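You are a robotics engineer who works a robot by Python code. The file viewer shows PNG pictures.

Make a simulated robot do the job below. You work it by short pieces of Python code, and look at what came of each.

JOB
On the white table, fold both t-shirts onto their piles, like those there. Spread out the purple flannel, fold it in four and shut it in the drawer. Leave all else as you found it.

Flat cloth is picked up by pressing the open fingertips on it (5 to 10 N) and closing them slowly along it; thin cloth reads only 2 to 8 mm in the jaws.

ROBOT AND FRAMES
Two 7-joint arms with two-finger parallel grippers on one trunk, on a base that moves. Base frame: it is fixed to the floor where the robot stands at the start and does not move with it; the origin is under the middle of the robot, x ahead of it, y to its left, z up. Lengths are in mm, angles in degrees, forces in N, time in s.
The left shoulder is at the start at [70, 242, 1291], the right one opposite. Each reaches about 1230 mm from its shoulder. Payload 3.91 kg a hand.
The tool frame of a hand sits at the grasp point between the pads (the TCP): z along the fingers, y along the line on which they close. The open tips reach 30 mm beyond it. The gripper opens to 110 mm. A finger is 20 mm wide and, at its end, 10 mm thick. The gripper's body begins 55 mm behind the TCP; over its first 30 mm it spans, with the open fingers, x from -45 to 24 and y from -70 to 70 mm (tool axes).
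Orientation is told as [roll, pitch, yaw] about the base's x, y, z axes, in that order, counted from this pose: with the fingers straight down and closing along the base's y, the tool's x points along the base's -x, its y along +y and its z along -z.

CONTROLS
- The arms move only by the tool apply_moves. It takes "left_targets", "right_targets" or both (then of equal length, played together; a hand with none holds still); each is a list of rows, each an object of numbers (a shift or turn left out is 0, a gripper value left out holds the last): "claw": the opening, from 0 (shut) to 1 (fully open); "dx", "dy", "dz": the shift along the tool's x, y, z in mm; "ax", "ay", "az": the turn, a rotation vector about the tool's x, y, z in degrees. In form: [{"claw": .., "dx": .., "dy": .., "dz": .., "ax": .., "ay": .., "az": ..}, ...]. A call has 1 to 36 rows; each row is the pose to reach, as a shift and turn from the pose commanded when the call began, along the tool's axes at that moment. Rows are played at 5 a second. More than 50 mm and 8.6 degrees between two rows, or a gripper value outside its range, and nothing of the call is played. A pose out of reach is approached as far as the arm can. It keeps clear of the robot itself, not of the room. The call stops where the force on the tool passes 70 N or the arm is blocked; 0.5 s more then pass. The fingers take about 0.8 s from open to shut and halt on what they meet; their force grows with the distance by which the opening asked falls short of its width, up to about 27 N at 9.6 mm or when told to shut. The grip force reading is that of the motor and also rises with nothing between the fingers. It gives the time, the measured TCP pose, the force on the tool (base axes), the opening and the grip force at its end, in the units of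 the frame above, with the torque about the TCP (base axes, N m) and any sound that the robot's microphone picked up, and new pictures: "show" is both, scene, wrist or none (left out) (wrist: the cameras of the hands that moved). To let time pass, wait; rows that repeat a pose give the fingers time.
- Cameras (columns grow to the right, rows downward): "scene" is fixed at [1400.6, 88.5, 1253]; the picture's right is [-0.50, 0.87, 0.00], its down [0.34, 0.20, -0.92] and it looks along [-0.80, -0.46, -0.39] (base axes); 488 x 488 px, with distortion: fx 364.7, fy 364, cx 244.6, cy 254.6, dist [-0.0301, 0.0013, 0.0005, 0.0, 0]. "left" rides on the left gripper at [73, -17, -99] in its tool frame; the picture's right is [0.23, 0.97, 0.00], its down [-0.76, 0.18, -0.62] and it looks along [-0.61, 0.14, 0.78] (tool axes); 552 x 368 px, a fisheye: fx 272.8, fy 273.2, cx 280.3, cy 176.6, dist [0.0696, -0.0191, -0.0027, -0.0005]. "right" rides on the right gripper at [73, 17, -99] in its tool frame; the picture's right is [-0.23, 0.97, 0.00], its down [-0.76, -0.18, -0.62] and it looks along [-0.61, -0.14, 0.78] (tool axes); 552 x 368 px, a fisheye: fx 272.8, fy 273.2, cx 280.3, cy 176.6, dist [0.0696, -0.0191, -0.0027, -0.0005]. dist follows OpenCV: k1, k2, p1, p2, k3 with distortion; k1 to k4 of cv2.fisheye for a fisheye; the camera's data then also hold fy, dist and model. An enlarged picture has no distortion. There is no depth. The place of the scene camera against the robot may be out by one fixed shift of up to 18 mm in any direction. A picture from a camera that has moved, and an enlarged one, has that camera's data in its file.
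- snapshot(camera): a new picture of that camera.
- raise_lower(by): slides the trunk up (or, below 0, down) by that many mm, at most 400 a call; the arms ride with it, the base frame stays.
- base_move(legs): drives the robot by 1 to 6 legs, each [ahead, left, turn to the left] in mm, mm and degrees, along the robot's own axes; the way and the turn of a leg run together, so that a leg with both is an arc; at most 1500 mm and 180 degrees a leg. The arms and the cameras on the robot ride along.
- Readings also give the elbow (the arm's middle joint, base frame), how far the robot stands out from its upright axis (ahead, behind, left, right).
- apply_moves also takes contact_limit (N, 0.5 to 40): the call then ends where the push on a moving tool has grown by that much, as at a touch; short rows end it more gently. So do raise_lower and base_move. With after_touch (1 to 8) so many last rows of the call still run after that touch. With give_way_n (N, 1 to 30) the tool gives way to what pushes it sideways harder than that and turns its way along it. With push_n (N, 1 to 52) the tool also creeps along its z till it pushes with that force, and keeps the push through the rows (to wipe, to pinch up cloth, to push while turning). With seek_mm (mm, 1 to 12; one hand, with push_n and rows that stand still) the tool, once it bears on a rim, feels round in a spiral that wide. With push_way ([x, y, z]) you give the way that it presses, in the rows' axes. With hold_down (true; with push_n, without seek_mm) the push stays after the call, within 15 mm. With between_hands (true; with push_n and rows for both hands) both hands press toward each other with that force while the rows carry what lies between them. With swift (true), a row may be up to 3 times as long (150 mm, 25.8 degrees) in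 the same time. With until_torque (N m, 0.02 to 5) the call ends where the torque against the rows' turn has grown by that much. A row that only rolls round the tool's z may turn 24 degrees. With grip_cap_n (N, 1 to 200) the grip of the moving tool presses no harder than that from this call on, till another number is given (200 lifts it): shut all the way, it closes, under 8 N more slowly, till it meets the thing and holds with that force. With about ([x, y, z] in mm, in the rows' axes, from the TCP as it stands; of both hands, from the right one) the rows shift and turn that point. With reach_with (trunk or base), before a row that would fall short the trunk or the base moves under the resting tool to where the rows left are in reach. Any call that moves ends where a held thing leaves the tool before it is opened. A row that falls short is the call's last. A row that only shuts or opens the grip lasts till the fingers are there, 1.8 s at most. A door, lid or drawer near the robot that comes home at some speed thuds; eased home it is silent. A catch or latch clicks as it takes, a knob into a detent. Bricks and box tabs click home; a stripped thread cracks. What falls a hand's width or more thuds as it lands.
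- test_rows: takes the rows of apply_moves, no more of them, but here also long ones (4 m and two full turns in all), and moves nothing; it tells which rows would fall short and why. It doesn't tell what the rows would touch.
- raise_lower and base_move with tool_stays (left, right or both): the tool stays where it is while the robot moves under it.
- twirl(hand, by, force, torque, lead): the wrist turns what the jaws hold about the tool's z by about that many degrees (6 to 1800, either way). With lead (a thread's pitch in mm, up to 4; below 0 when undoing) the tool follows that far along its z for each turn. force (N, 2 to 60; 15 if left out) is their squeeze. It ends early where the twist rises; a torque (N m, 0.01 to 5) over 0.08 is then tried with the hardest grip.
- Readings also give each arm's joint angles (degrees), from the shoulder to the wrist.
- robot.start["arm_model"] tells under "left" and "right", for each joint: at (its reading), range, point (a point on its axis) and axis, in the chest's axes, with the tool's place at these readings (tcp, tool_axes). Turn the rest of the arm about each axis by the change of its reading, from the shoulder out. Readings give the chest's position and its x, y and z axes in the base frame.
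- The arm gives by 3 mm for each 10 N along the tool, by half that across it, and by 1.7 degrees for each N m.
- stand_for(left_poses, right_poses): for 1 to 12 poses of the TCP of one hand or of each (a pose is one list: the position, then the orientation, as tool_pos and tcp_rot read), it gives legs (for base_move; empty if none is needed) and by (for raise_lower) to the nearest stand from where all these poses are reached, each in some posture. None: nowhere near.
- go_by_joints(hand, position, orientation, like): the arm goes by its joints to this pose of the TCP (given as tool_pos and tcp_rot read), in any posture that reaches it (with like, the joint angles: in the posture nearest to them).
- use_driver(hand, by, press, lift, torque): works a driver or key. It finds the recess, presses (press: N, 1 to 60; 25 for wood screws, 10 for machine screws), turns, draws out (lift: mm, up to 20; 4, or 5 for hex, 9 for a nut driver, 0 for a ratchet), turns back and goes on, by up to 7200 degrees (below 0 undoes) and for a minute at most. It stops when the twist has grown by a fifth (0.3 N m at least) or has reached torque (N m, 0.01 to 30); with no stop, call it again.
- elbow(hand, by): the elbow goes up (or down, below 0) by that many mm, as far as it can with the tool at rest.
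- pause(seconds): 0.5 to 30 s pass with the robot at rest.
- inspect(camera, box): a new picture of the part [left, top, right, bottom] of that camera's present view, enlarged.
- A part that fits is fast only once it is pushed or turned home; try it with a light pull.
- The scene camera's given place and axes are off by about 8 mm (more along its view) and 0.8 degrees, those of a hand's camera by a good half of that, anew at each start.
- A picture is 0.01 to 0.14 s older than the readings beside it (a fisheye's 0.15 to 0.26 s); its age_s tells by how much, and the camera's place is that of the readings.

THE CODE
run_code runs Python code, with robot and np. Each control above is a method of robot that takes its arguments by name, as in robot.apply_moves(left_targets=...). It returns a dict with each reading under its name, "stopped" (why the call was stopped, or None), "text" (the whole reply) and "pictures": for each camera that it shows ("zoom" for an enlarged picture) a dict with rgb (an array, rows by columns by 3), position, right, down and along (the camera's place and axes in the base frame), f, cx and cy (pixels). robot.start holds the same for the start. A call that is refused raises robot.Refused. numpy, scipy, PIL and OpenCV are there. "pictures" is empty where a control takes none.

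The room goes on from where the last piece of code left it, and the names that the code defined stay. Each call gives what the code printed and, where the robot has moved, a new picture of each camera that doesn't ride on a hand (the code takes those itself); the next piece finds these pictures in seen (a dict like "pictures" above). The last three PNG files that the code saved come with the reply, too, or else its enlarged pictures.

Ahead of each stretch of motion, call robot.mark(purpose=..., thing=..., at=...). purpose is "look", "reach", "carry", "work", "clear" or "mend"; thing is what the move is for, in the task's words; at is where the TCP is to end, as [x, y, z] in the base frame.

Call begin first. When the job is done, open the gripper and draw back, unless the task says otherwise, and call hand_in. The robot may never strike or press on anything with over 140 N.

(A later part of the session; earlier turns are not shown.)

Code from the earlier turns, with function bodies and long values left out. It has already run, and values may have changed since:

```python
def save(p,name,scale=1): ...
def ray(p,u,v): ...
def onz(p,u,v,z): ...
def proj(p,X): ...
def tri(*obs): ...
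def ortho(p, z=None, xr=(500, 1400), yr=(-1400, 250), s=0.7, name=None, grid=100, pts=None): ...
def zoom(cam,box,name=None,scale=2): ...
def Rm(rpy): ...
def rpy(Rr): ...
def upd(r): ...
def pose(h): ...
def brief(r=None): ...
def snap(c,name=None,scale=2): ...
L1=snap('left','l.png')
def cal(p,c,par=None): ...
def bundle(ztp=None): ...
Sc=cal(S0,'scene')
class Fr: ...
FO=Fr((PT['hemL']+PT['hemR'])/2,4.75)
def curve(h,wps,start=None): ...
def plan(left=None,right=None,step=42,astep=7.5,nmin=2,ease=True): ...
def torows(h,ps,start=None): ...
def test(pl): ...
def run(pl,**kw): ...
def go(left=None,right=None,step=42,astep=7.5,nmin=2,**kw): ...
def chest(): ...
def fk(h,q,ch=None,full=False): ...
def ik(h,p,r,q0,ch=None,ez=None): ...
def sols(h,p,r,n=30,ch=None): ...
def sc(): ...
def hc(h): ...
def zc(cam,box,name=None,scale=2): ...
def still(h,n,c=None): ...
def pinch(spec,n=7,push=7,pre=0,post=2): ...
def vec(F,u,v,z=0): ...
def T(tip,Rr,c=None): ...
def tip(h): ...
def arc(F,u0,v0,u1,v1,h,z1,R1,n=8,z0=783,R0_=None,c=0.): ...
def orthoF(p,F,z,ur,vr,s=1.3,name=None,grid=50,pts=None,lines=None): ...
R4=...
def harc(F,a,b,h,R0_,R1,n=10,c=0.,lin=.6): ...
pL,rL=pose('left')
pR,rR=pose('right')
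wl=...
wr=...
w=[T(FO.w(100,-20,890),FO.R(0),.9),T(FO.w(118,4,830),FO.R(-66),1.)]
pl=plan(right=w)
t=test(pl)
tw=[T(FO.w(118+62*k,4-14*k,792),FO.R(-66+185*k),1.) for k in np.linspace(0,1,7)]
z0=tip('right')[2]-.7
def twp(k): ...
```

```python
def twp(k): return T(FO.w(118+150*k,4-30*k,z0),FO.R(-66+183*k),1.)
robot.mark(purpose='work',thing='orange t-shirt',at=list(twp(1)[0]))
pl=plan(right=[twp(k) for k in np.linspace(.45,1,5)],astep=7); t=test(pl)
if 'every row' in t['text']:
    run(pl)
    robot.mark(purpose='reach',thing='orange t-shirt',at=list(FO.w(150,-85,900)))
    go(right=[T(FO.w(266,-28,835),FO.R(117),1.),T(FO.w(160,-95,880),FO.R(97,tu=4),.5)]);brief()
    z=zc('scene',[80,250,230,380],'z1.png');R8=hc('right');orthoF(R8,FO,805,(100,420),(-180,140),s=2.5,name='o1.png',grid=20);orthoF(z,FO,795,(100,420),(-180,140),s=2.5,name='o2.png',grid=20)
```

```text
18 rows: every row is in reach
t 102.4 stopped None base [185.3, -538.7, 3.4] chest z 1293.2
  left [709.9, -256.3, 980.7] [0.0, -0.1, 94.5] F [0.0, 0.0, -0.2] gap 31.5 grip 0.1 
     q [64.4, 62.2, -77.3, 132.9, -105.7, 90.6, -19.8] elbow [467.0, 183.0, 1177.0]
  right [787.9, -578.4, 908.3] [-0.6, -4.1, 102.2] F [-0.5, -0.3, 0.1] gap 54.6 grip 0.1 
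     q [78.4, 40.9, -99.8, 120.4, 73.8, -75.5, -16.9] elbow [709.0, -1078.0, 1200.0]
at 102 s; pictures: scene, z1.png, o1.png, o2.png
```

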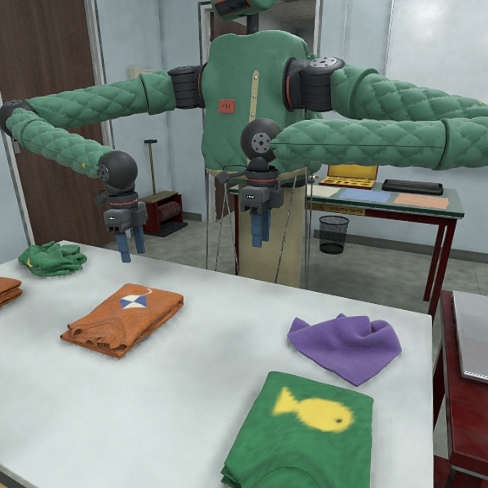

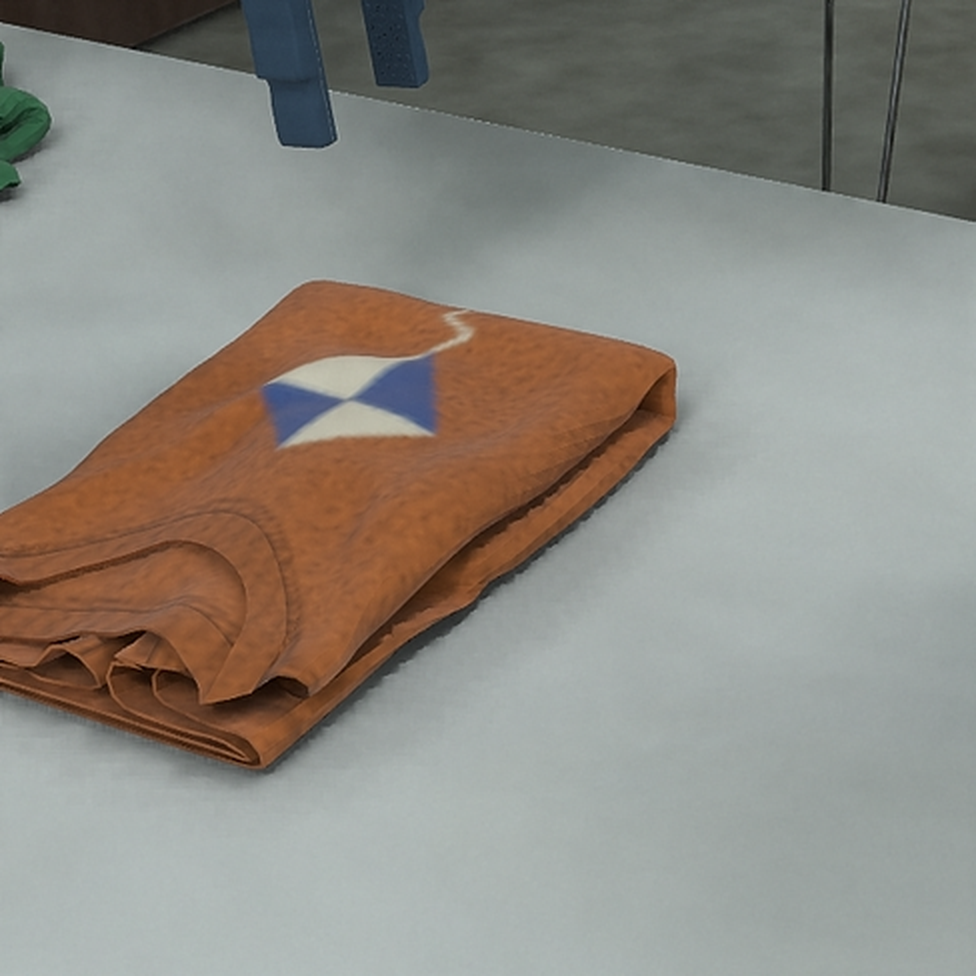

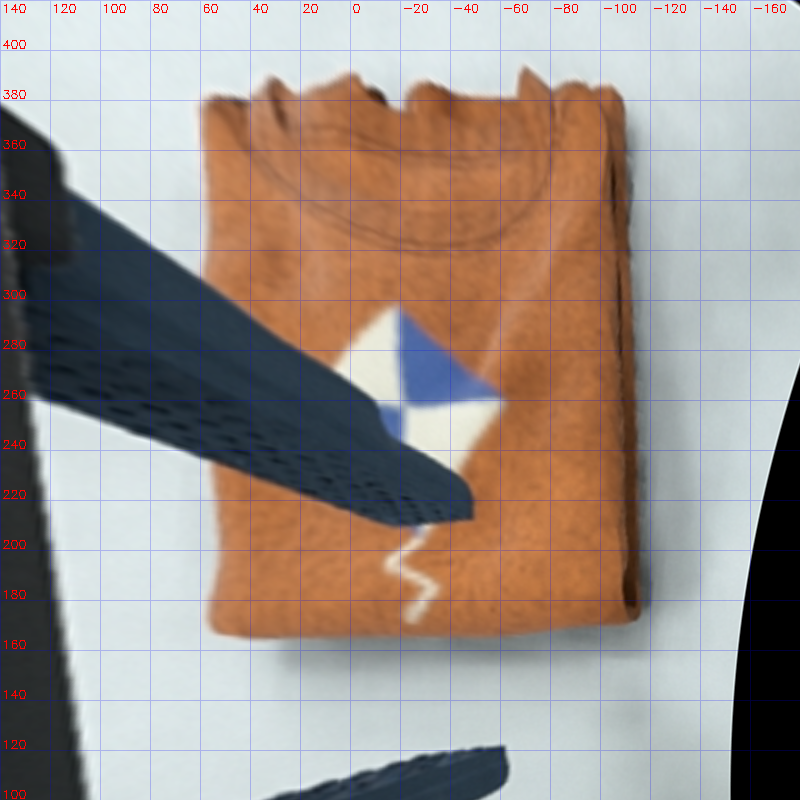

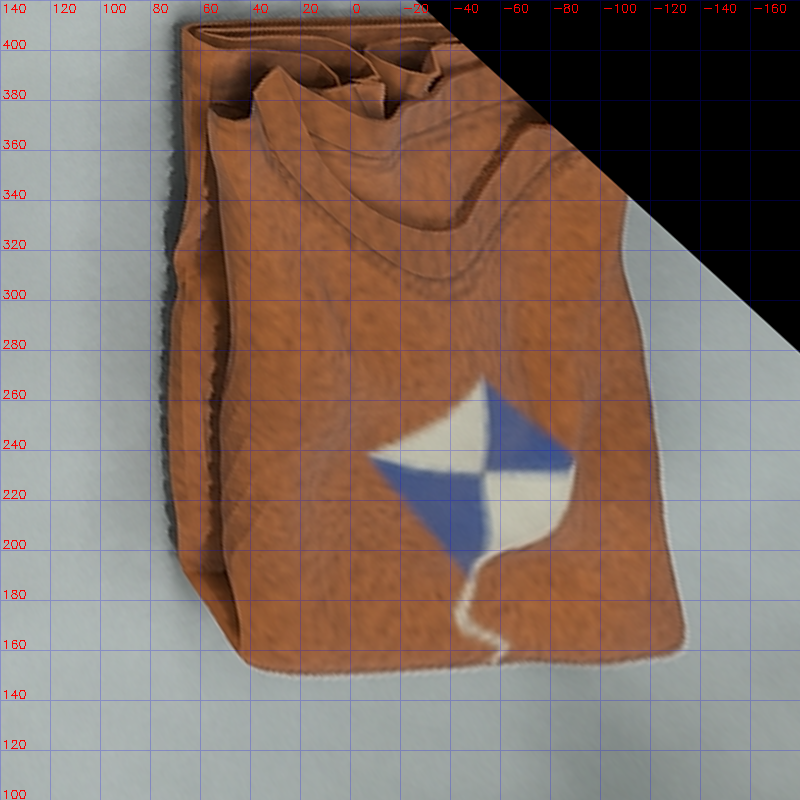

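```python
G4=44/110
RL=FO.R(90,tu=-12,tv=-12);RR=FO.R(90,tu=5,tv=-12)
robot.mark(purpose='reach',thing='orange t-shirt',at=list(FO.w(178,45,820)))
wl=[T(FO.w(165,70,870),RL,G4),T(FO.w(180,42,826),RL,G4)]; wr=[T(FO.w(172,-97,850),RR,G4),T(FO.w(185,-97,826),RR,G4)]
pl=plan(left=wl,right=wr); t=test(pl)
if 'every row' in t['text']:
    run(pl)
    go(left=[T(FO.w(181,42,793),RL,G4)],right=[T(FO.w(186,-97,793),RR,G4)],step=12)
    run({'left':still('left',5),'right':still('right',5)},push_n=5); brief(); print(tip('left'),tip('right'))
    snap('left','l.png');snap('right','r.png');z=zc('scene',[100,250,210,340],'z1.png')
```

```text
6 rows: every row is in reach
t 106.2 stopped None base [185.3, -538.7, 3.4] chest z 1293.4
  left [791.0, -432.6, 817.2] [-12.5, 11.9, 91.8] F [-0.1, 1.4, 5.0] gap 42.7 grip 0.0 
     q [53.2, 42.6, -82.3, 118.7, -131.1, 72.5, -13.9] elbow [556.0, 66.0, 1043.0]
  right [808.1, -578.4, 816.8] [-12.2, -5.1, 95.6] F [-0.2, 2.2, 3.4] gap 44.4 grip 0.1 
     q [71.3, 40.3, -102.9, 117.5, 52.8, -68.6, -5.6] elbow [696.0, -1074.0, 1145.0]
[ 797.67968938 -438.43255358  788.54056755] [ 814.15512715 -575.18718871  787.59360894]
at 106 s; pictures: scene, l.png, r.png, z1.png
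```

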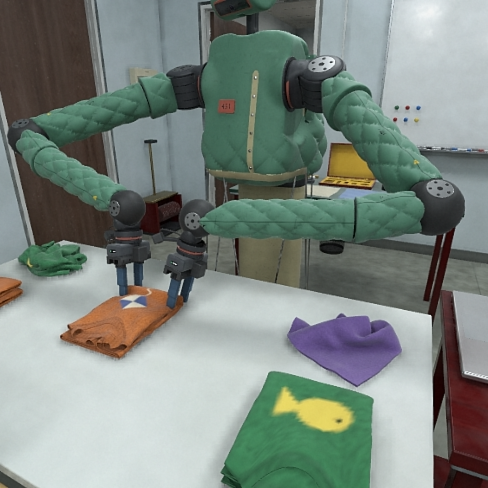

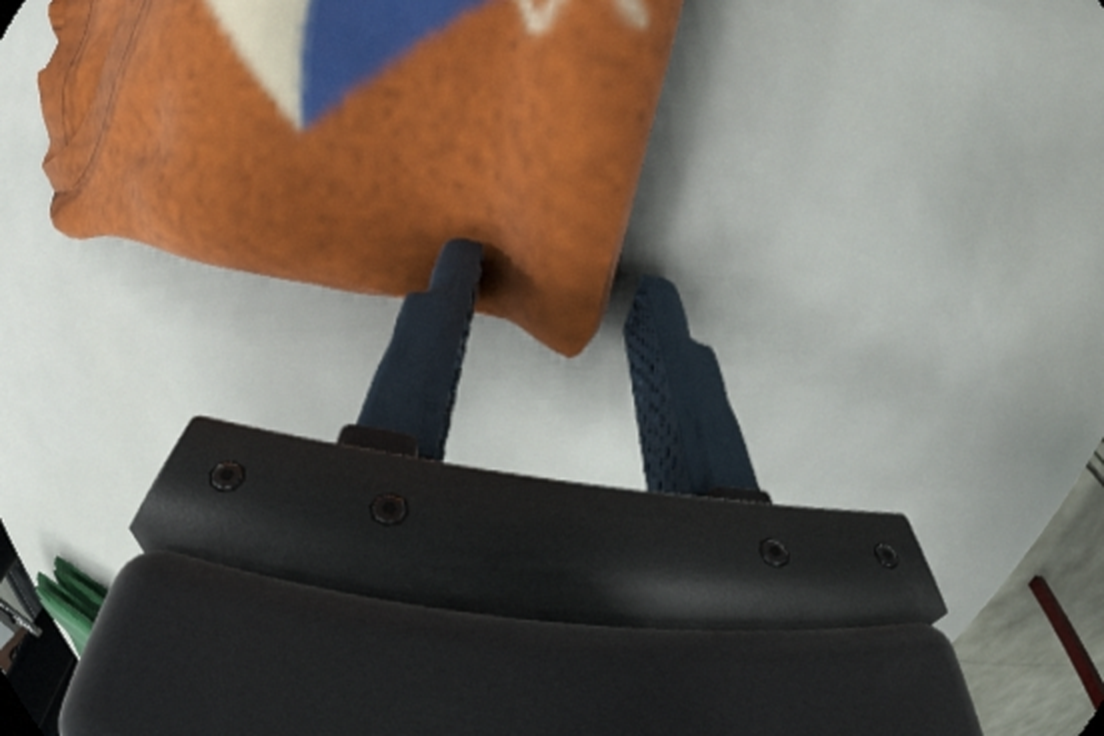

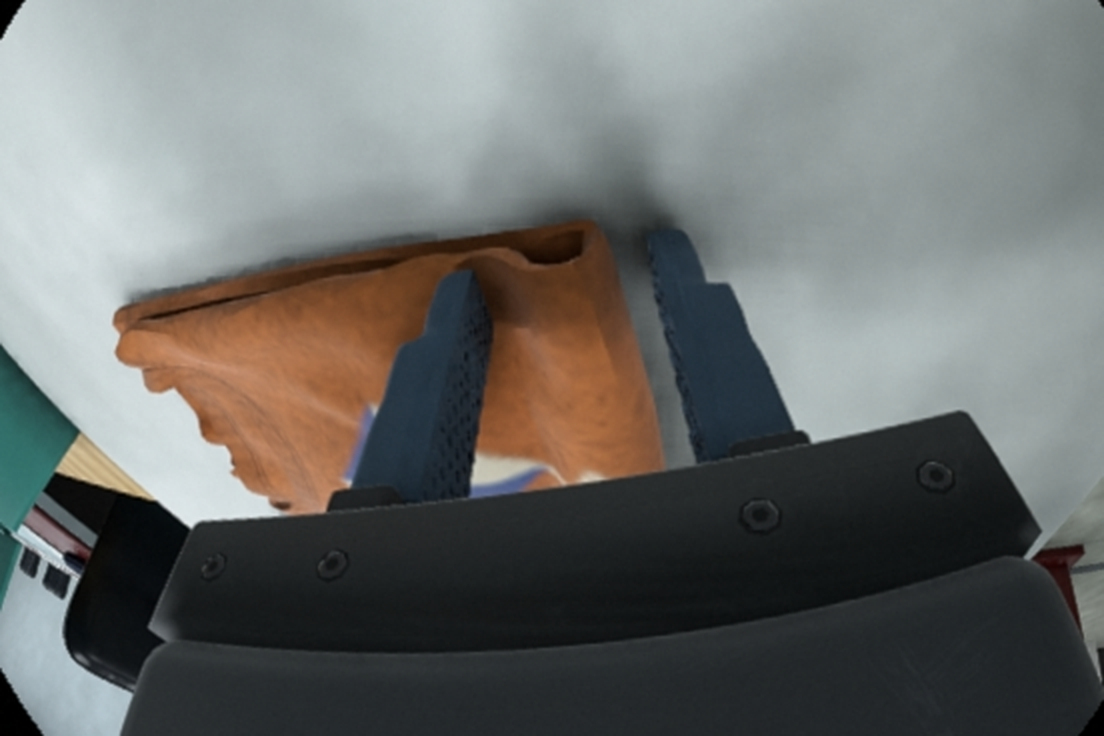

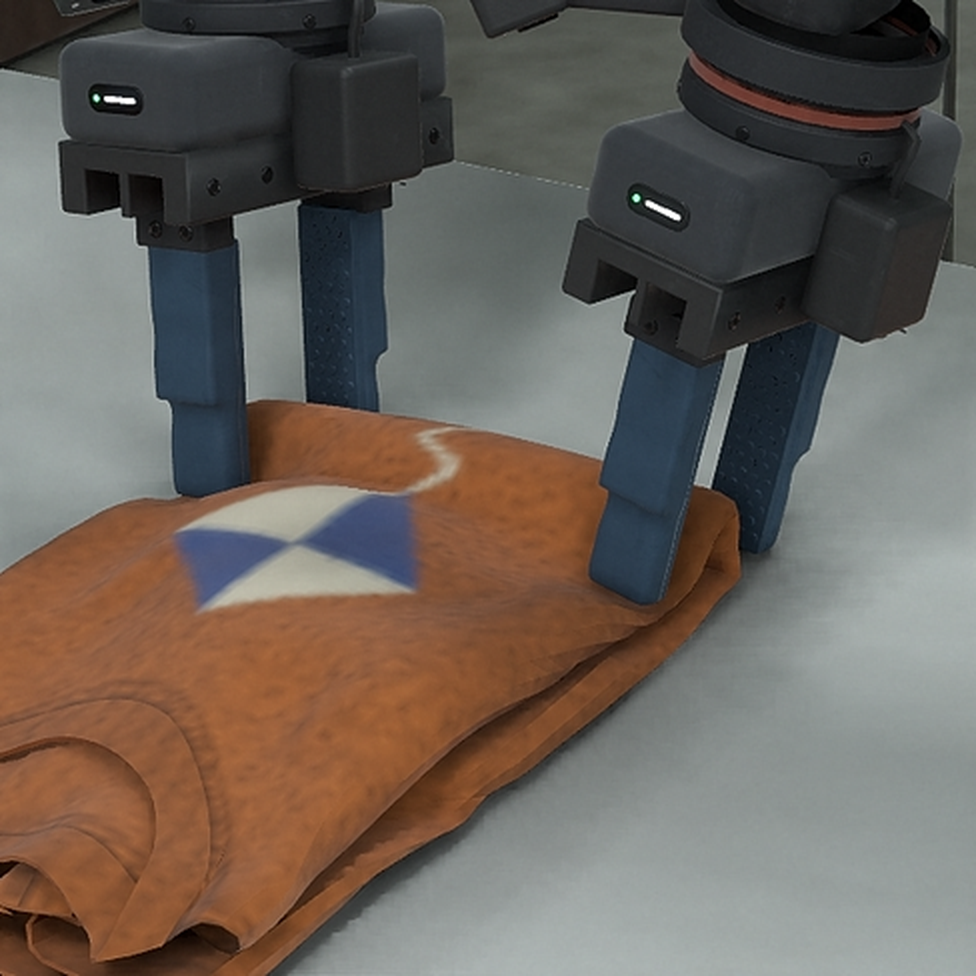

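```python
robot.mark(purpose='work',thing='orange t-shirt',at=list(FO.w(186,45,814)))
pinch({'left':vec(FO,10,0,-2.5),'right':vec(FO,10,0,-2.5)},n=6,push=5,post=4); brief(); print(tip('left'),tip('right'))
snap('left','l.png');snap('right','r.png');z=zc('scene',[100,250,210,340],'z1.png')
```

```text
t 108.6 stopped None base [185.3, -538.7, 3.4] chest z 1293.2
  left [801.1, -432.6, 816.0] [-12.2, 12.0, 91.9] F [-1.1, -0.3, 5.0] gap 7.3 grip 23.4 
     q [53.5, 42.2, -82.1, 117.4, -130.2, 72.2, -14.8] elbow [560.0, 63.0, 1044.0]
  right [817.3, -577.5, 816.5] [-12.4, -4.9, 95.7] F [-0.2, 0.3, 4.8] gap 8.0 grip 18.3 
     q [71.5, 40.0, -102.7, 116.5, 53.3, -68.5, -6.4] elbow [698.0, -1071.0, 1146.0]
[ 807.63838848 -438.48293865  787.31828964] [ 823.46163696 -574.36982058  787.30691509]
at 109 s; pictures: scene, l.png, r.png, z1.png
```

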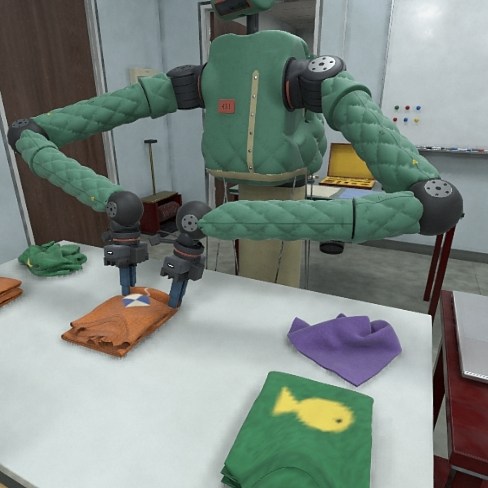

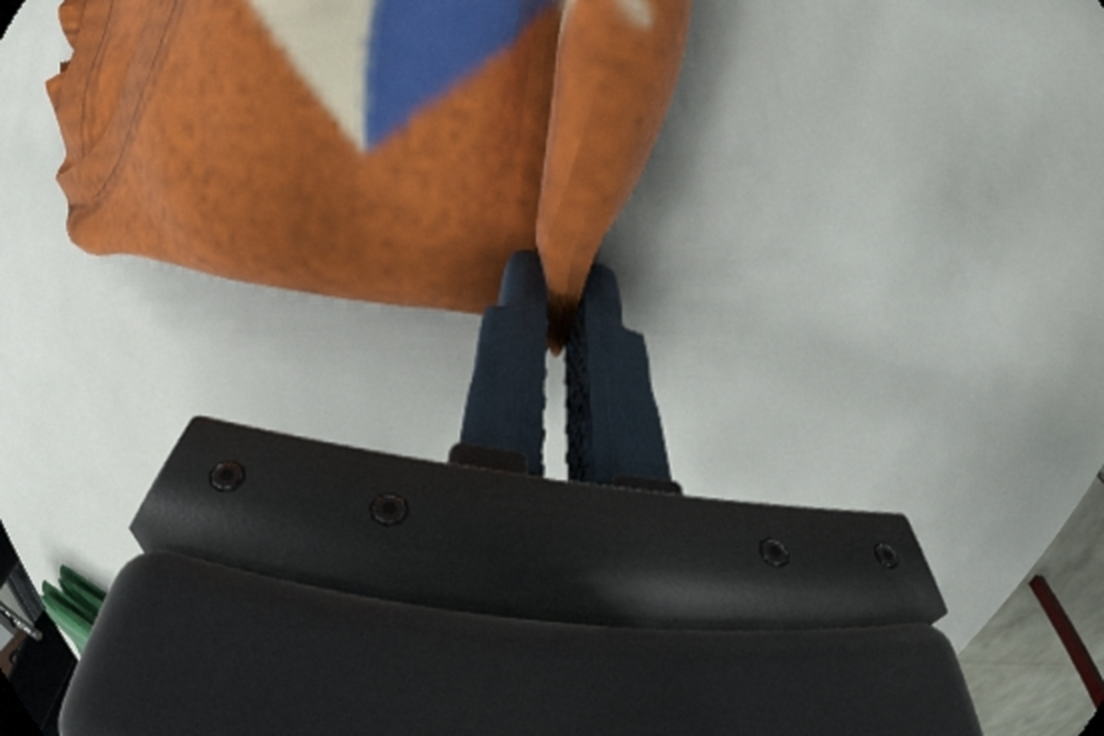

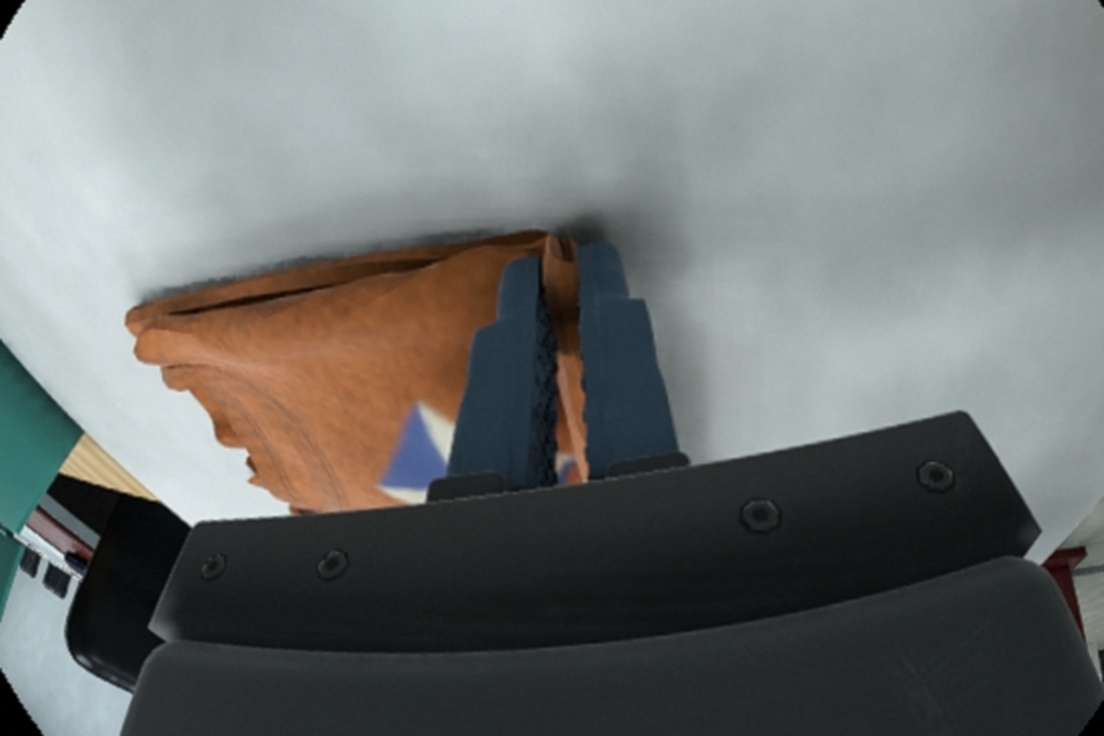

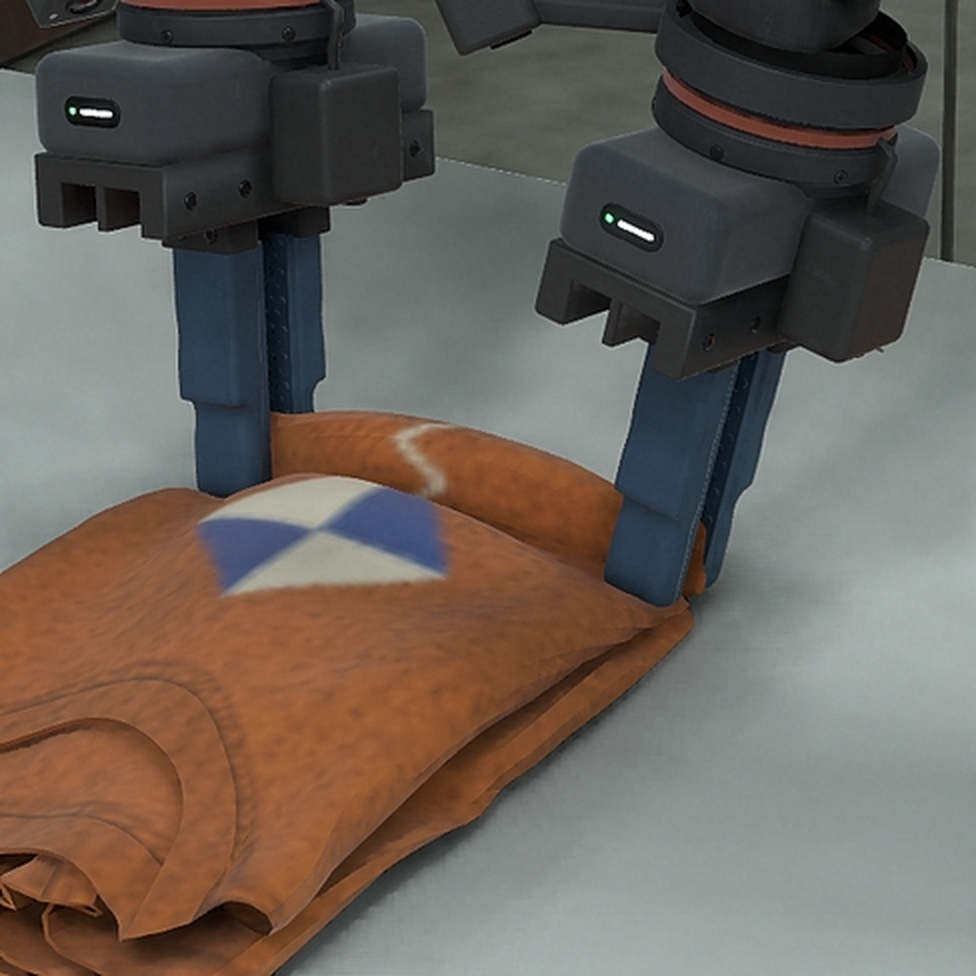

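```python
L1c=cal(L1,'left')
print(tri((R4,569/2-.5,456/2-.5),(L1c,31/2-.5,402/2-.5)), tri((R4,655/2-.5,132/2-.5),(L1c,14/2-.5,110/2-.5)), tri((R4,655/2-.5,132/2-.5),(Sc,43/2-.5,563/2-.5)))
FP=Fr(FO.w(311,-453,0)[:2],4.75+8.7)
def two(F,u,v,z,tv,half=70,c=0.,yaw=0):
    F2=Fr(F.w(u,v,0)[:2],F.a+yaw)
    return T(F2.w(0,half,z),F2.R(90,tu=-12,tv=tv),c),T(F2.w(0,-half,z),F2.R(90,tu=5,tv=tv),c)
def both(ws): return [w[0] for w in ws],[w[1] for w in ws]
lift=[two(FO,205,-27,830,-14,yaw=1),two(FO,260,-27,940,-20,yaw=1),two(FO,335,-35,1040,-24,yaw=1),two(FO,370,-90,1090,-25,yaw=3)]
over=[two(FO,440,-300,1095,-25,yaw=7),two(FP,215,0,1085,-25)]
lay=[two(FP,205,0,1030,-26),two(FP,150,0,940,-28),two(FP,80,0,875,-30),two(FP,22,0,836,-30)]
t=test(plan(*both(lift+over+lay),step=36))
if 'every row' in t['text']:
    robot.mark(purpose='carry',thing='orange t-shirt',at=list(lay[-1][1][0]))
    run(plan(*both(lift),step=30)); brief()
    z=zc('scene',[0,130,220,350],'z1.png');snap('right','r.png')
```

```text
(array([1214.3, -913.9,  807. ]), [1.3, 1.3]) (array([ 948.6, -830. ,  813.3]), [0.0, 0.0]) (array([ 947.6, -830.7,  817.4]), [0.2, 0.2])
32 rows: every row is in reach
t 111.7 stopped None base [185.3, -538.7, 3.4] chest z 1292.3
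  left [971.6, -480.4, 1115.3] [-25.7, 10.5, 92.7] F [0.1, -0.3, -0.4] gap 7.3 grip 22.3 
     q [74.6, 32.2, -71.7, 109.1, -121.0, 85.8, -16.6] elbow [682.0, -7.0, 1176.0]
  right [994.1, -628.6, 1115.1] [-25.1, -4.6, 99.9] F [-0.4, 1.1, -0.7] gap 7.7 grip 17.2 
     q [90.4, 45.1, -90.8, 110.4, 69.9, -73.1, -26.9] elbow [697.0, -1108.0, 1294.0]
at 113 s; pictures: scene, z1.png, r.png
```

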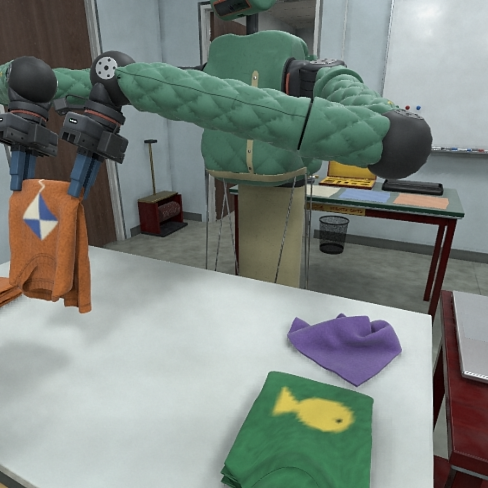

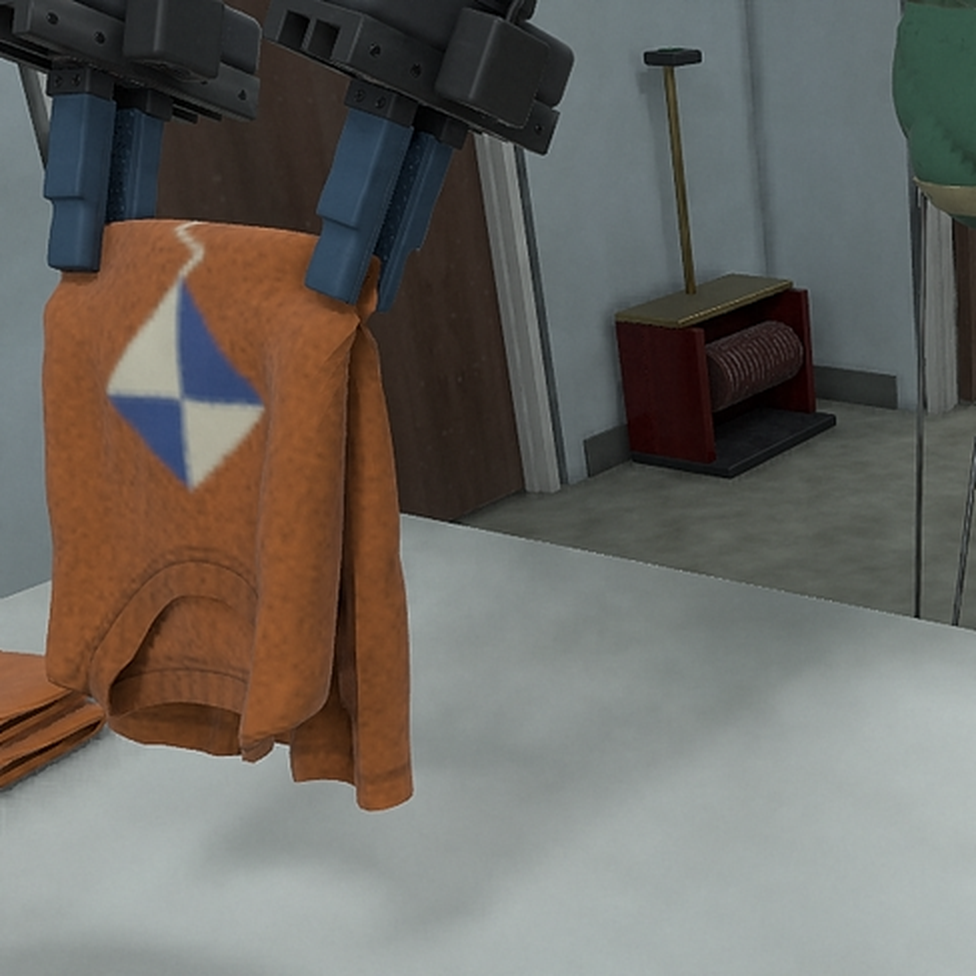

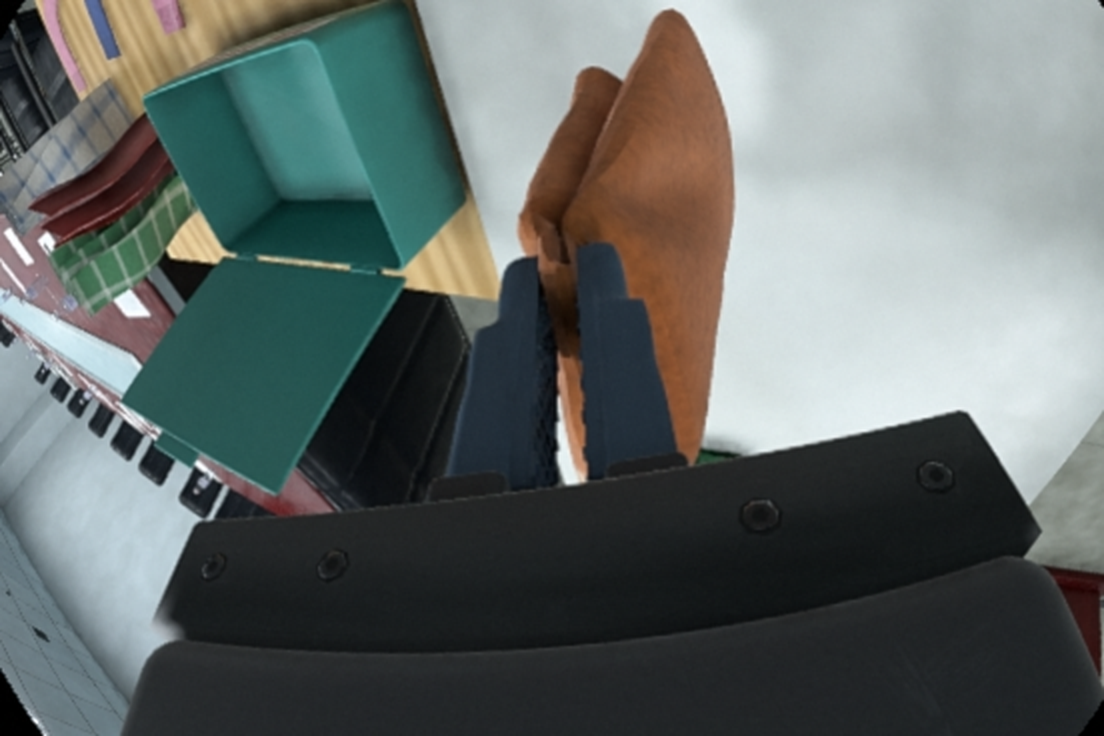

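```python
over=[two(FO,480,-280,1095,-27,yaw=7),two(FP,285,0,1082,-30)]
lay=[two(FP,277,0,1038,-30),two(FP,222,0,1012,-30),two(FP,150,0,950,-30),two(FP,82,0,885,-30),two(FP,22,0,834,-30)]
t=test(plan(*both(over+lay),step=36))
if 'every row' in t['text']:
    run(plan(*both(over),step=36)); brief()
    snap('right','r0.png')
    run(plan(*both(lay[:3]),step=22)); brief()
    snap('right','r.png');snap('left','l.png')
```

```text
24 rows: every row is in reach
t 116.3 stopped None base [185.3, -538.8, 3.4] chest z 1285.1
  left [1212.9, -784.0, 1107.7] [-30.6, 10.4, 97.4] F [-0.1, -0.2, -0.1] gap 7.3 grip 22.1 
     q [83.3, -10.9, -76.2, 45.4, -127.4, 71.8, -26.1] elbow [766.0, -399.0, 1232.0]
  right [1246.2, -928.2, 1107.2] [-29.9, -4.4, 105.7] F [0.2, 0.4, -0.1] gap 7.7 grip 17.4 
     q [88.1, 48.0, -87.5, 68.2, 87.9, -60.1, -80.8] elbow [679.0, -1130.0, 1273.0]
t 119.9 stopped None base [185.2, -538.7, 3.4] chest z 1284.5
  left [1080.7, -814.5, 976.8] [-30.6, 10.4, 97.4] F [0.2, -0.4, -0.1] gap 7.3 grip 22.0 
     q [73.9, -4.9, -83.0, 68.1, -136.3, 75.1, -8.1] elbow [757.0, -344.0, 1139.0]
  right [1114.7, -960.1, 975.7] [-30.3, -4.2, 106.2] F [0.1, 0.1, -0.5] gap 7.7 grip 18.1 
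     q [80.0, 61.6, -91.0, 88.7, 80.0, -49.7, -71.6] elbow [580.0, -1218.0, 1233.0]
at 120 s; pictures: scene, r0.png, r.png, l.png
```

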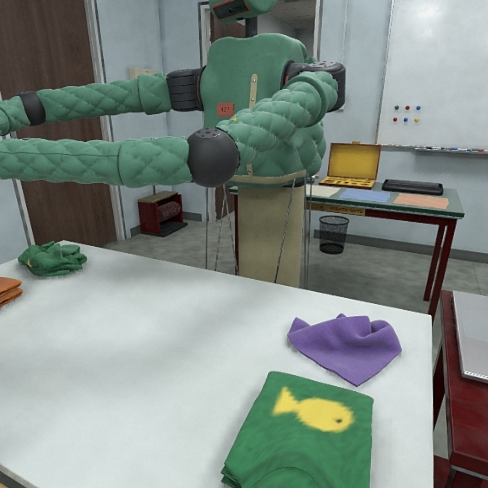

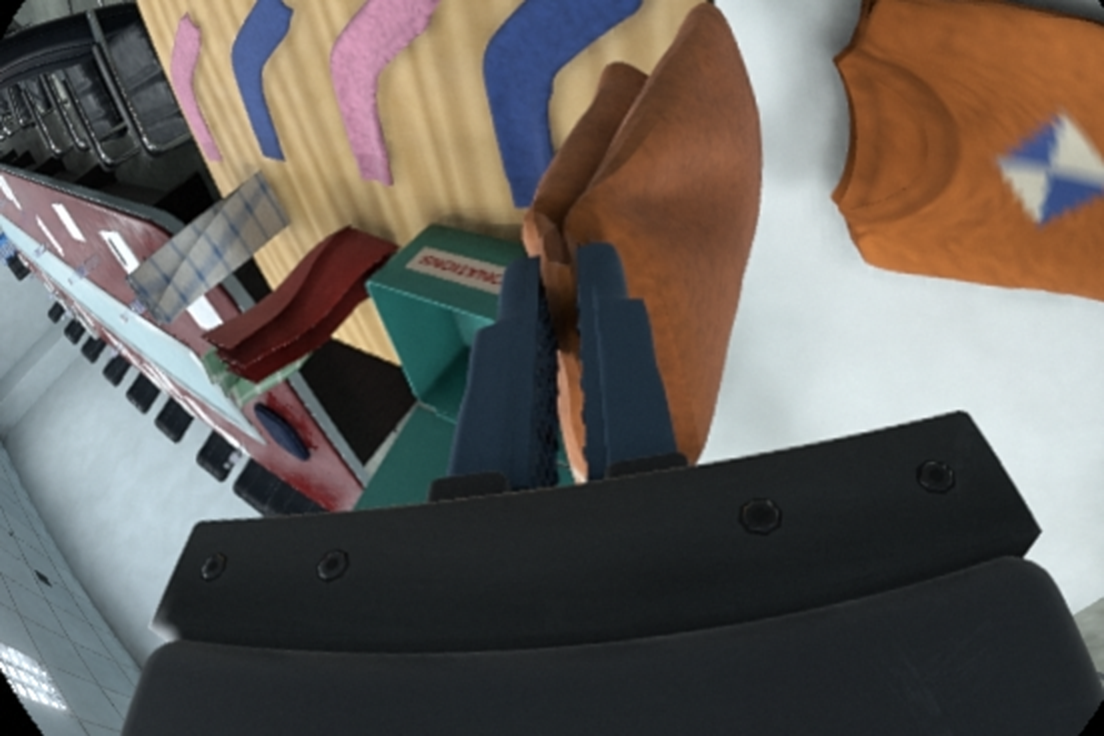

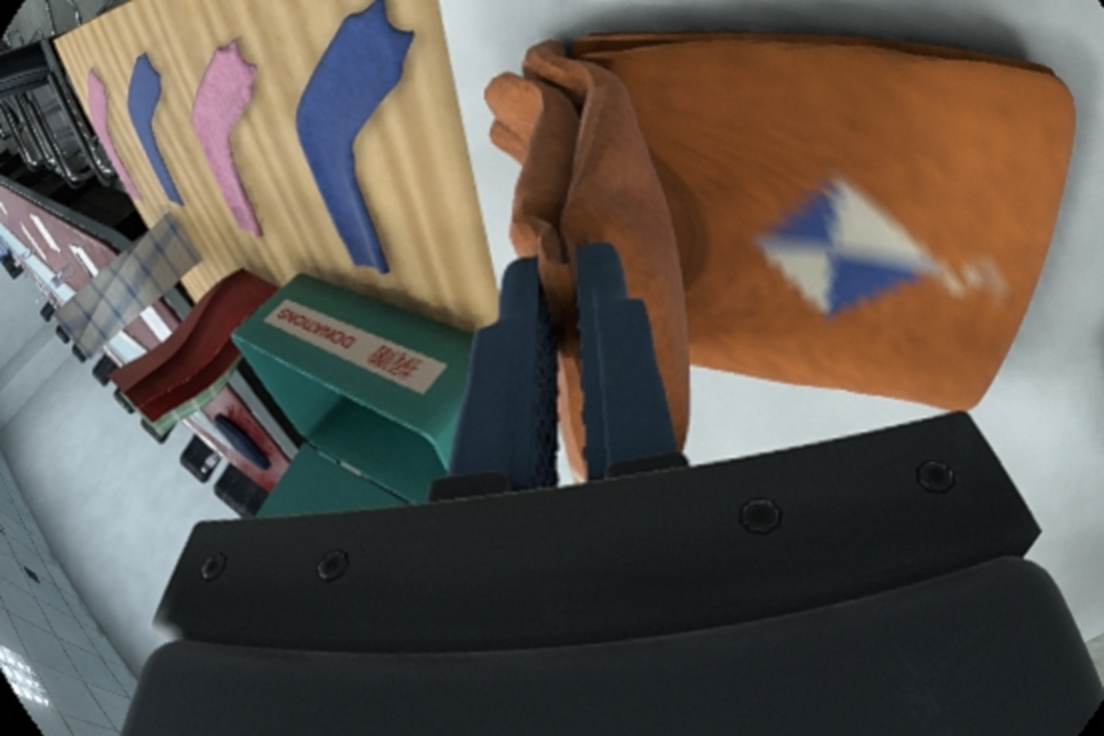

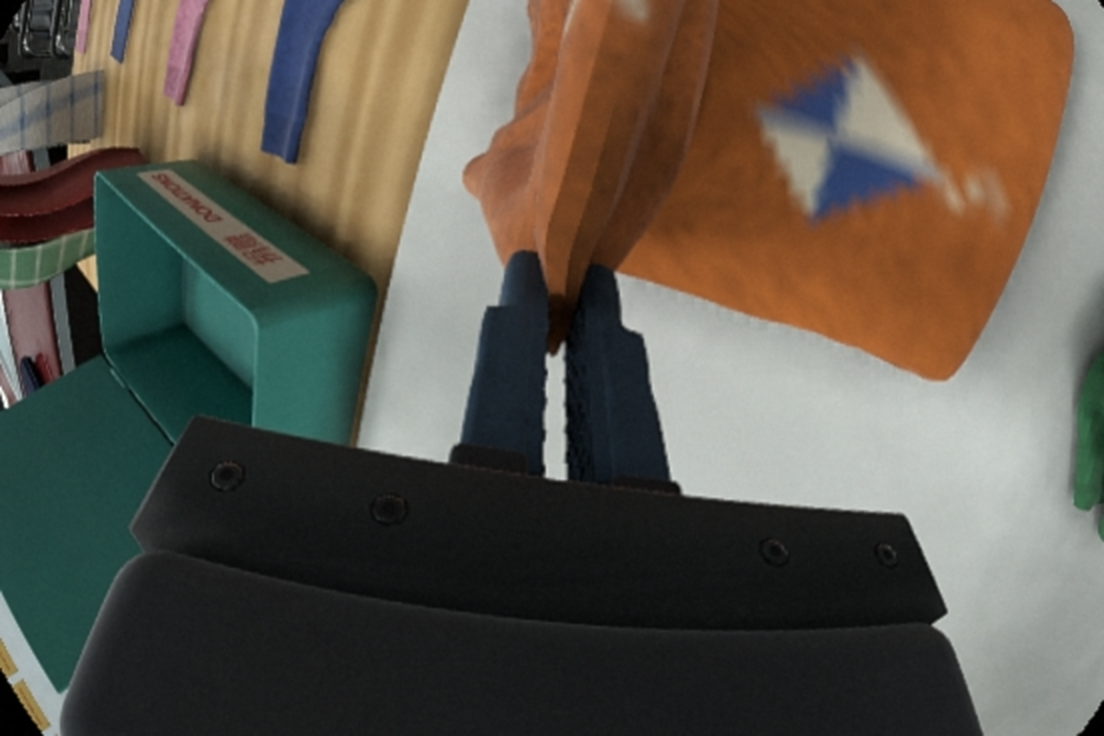

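```python
run(plan(*both(lay[3:]),step=22)); brief()
snap('right','r.png');snap('left','l.png');z=zc('scene',[0,240,80,320],'z1.png')
```

```text
t 121.9 stopped None base [185.3, -538.7, 3.4] chest z 1285.1
  left [955.9, -844.4, 860.4] [-30.3, 10.6, 97.5] F [0.7, 0.3, 0.3] gap 7.3 grip 22.2 
     q [65.9, -4.3, -89.9, 78.4, -144.8, 76.8, 4.6] elbow [730.0, -341.0, 1065.0]
  right [991.1, -988.9, 860.6] [-30.2, -4.4, 106.1] F [0.6, 0.0, 0.4] gap 7.7 grip 17.8 
     q [71.2, 70.8, -94.8, 100.3, 69.6, -39.4, -63.8] elbow [498.0, -1263.0, 1213.0]
at 122 s; pictures: scene, r.png, l.png, z1.png
```

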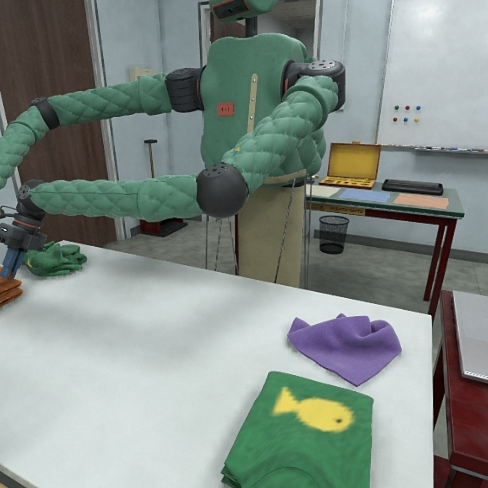

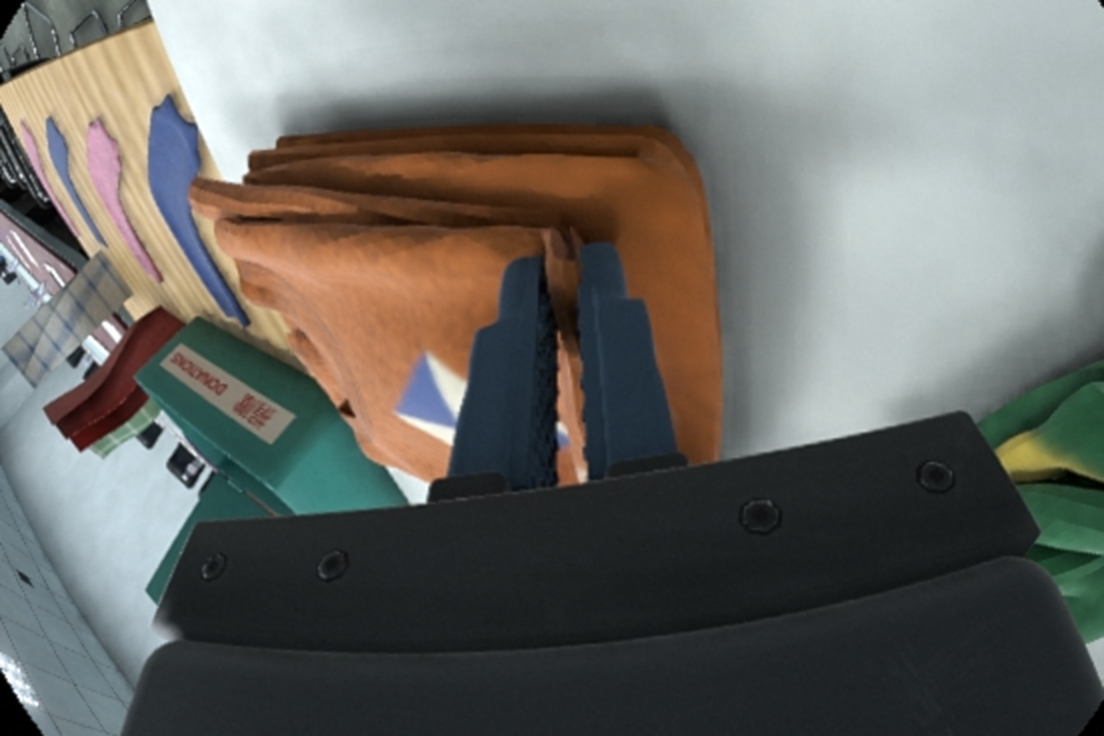

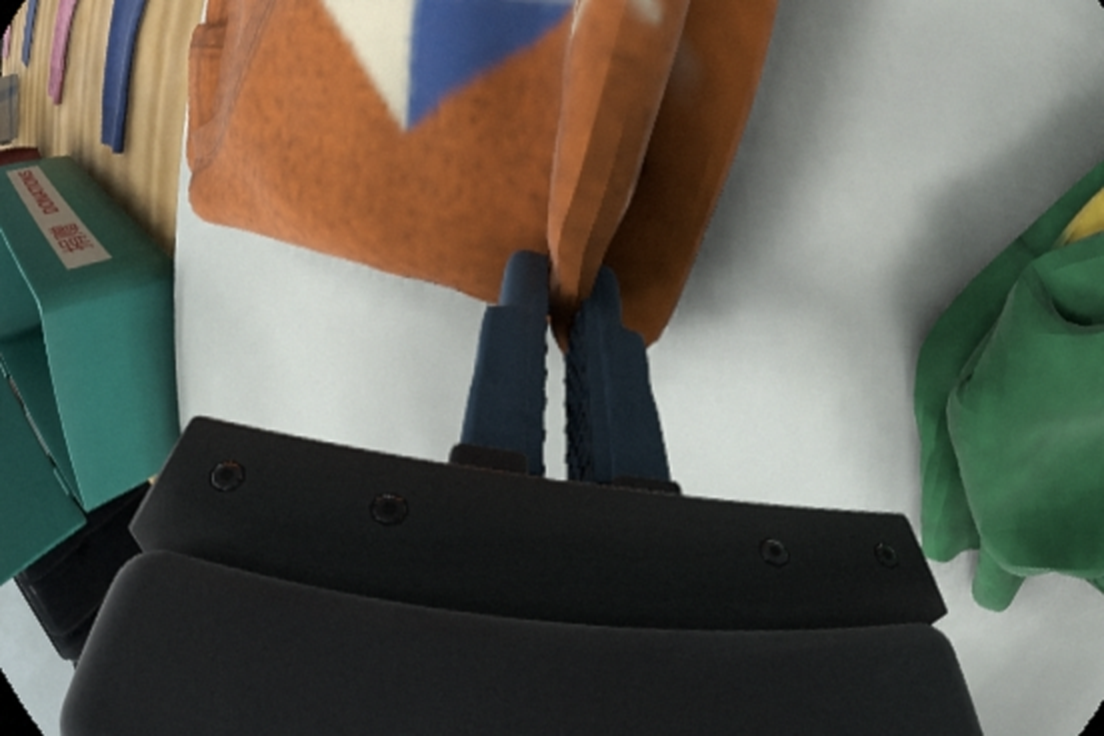

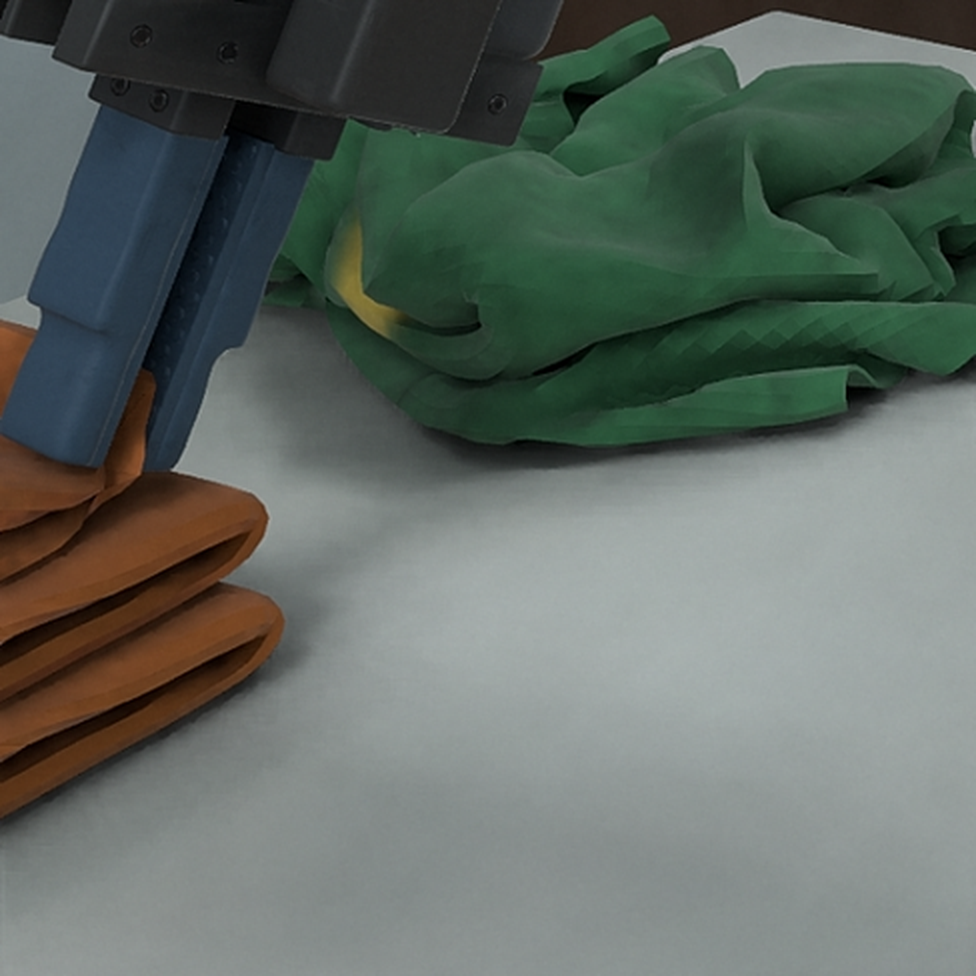

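```python
robot.mark(purpose='carry',thing='orange t-shirt',at=list(two(FP,12,0,834,-32)[1][0]))
run(plan(*both([two(FP,12,0,834,-32)]),step=6))
robot.mark(purpose='clear',thing='orange t-shirt',at=list(FO.w(200,-430,1010)))
o=two(FP,14,0,838,-32,c=.27)
run({'left':[o[0]]*3,'right':[o[1]]*3})
a=two(FP,-14,0,868,-30,c=.27);b=two(FP,-30,0,915,-20,half=85,c=.3)
wl=[a[0],b[0],T(FO.w(300,-220,1000),FO.R(90),.4)];wr=[a[1],b[1],T(FO.w(250,-500,1010),FO.R(40),.4)]
pl=plan(left=wl,right=wr,step=30);t=test(pl)
if 'every row' in t['text']:
    run(pl);brief()
    R9=cal(snap('right','r.png'),'right');L6=cal(snap('left','l.png'),'left');z=zc('scene',[0,230,100,330],'z1.png')
```

```text
12 rows: every row is in reach
t 127.1 stopped None base [185.3, -538.7, 3.4] chest z 1285.4
  left [936.3, -688.3, 1028.7] [-0.1, 0.6, 94.8] F [-0.2, 0.3, 0.1] gap 45.1 grip 0.0 
     q [74.5, 8.1, -77.2, 88.3, -106.1, 98.9, -11.7] elbow [756.0, -221.0, 1148.0]
  right [909.3, -971.3, 1040.4] [-0.2, -0.1, 44.7] F [-0.1, 0.3, 0.3] gap 44.8 grip 0.1 
     q [85.6, 71.7, -90.4, 108.9, 86.8, -86.0, -3.8] elbow [502.0, -1266.0, 1269.0]
at 127 s; pictures: scene, r.png, l.png, z1.png
```

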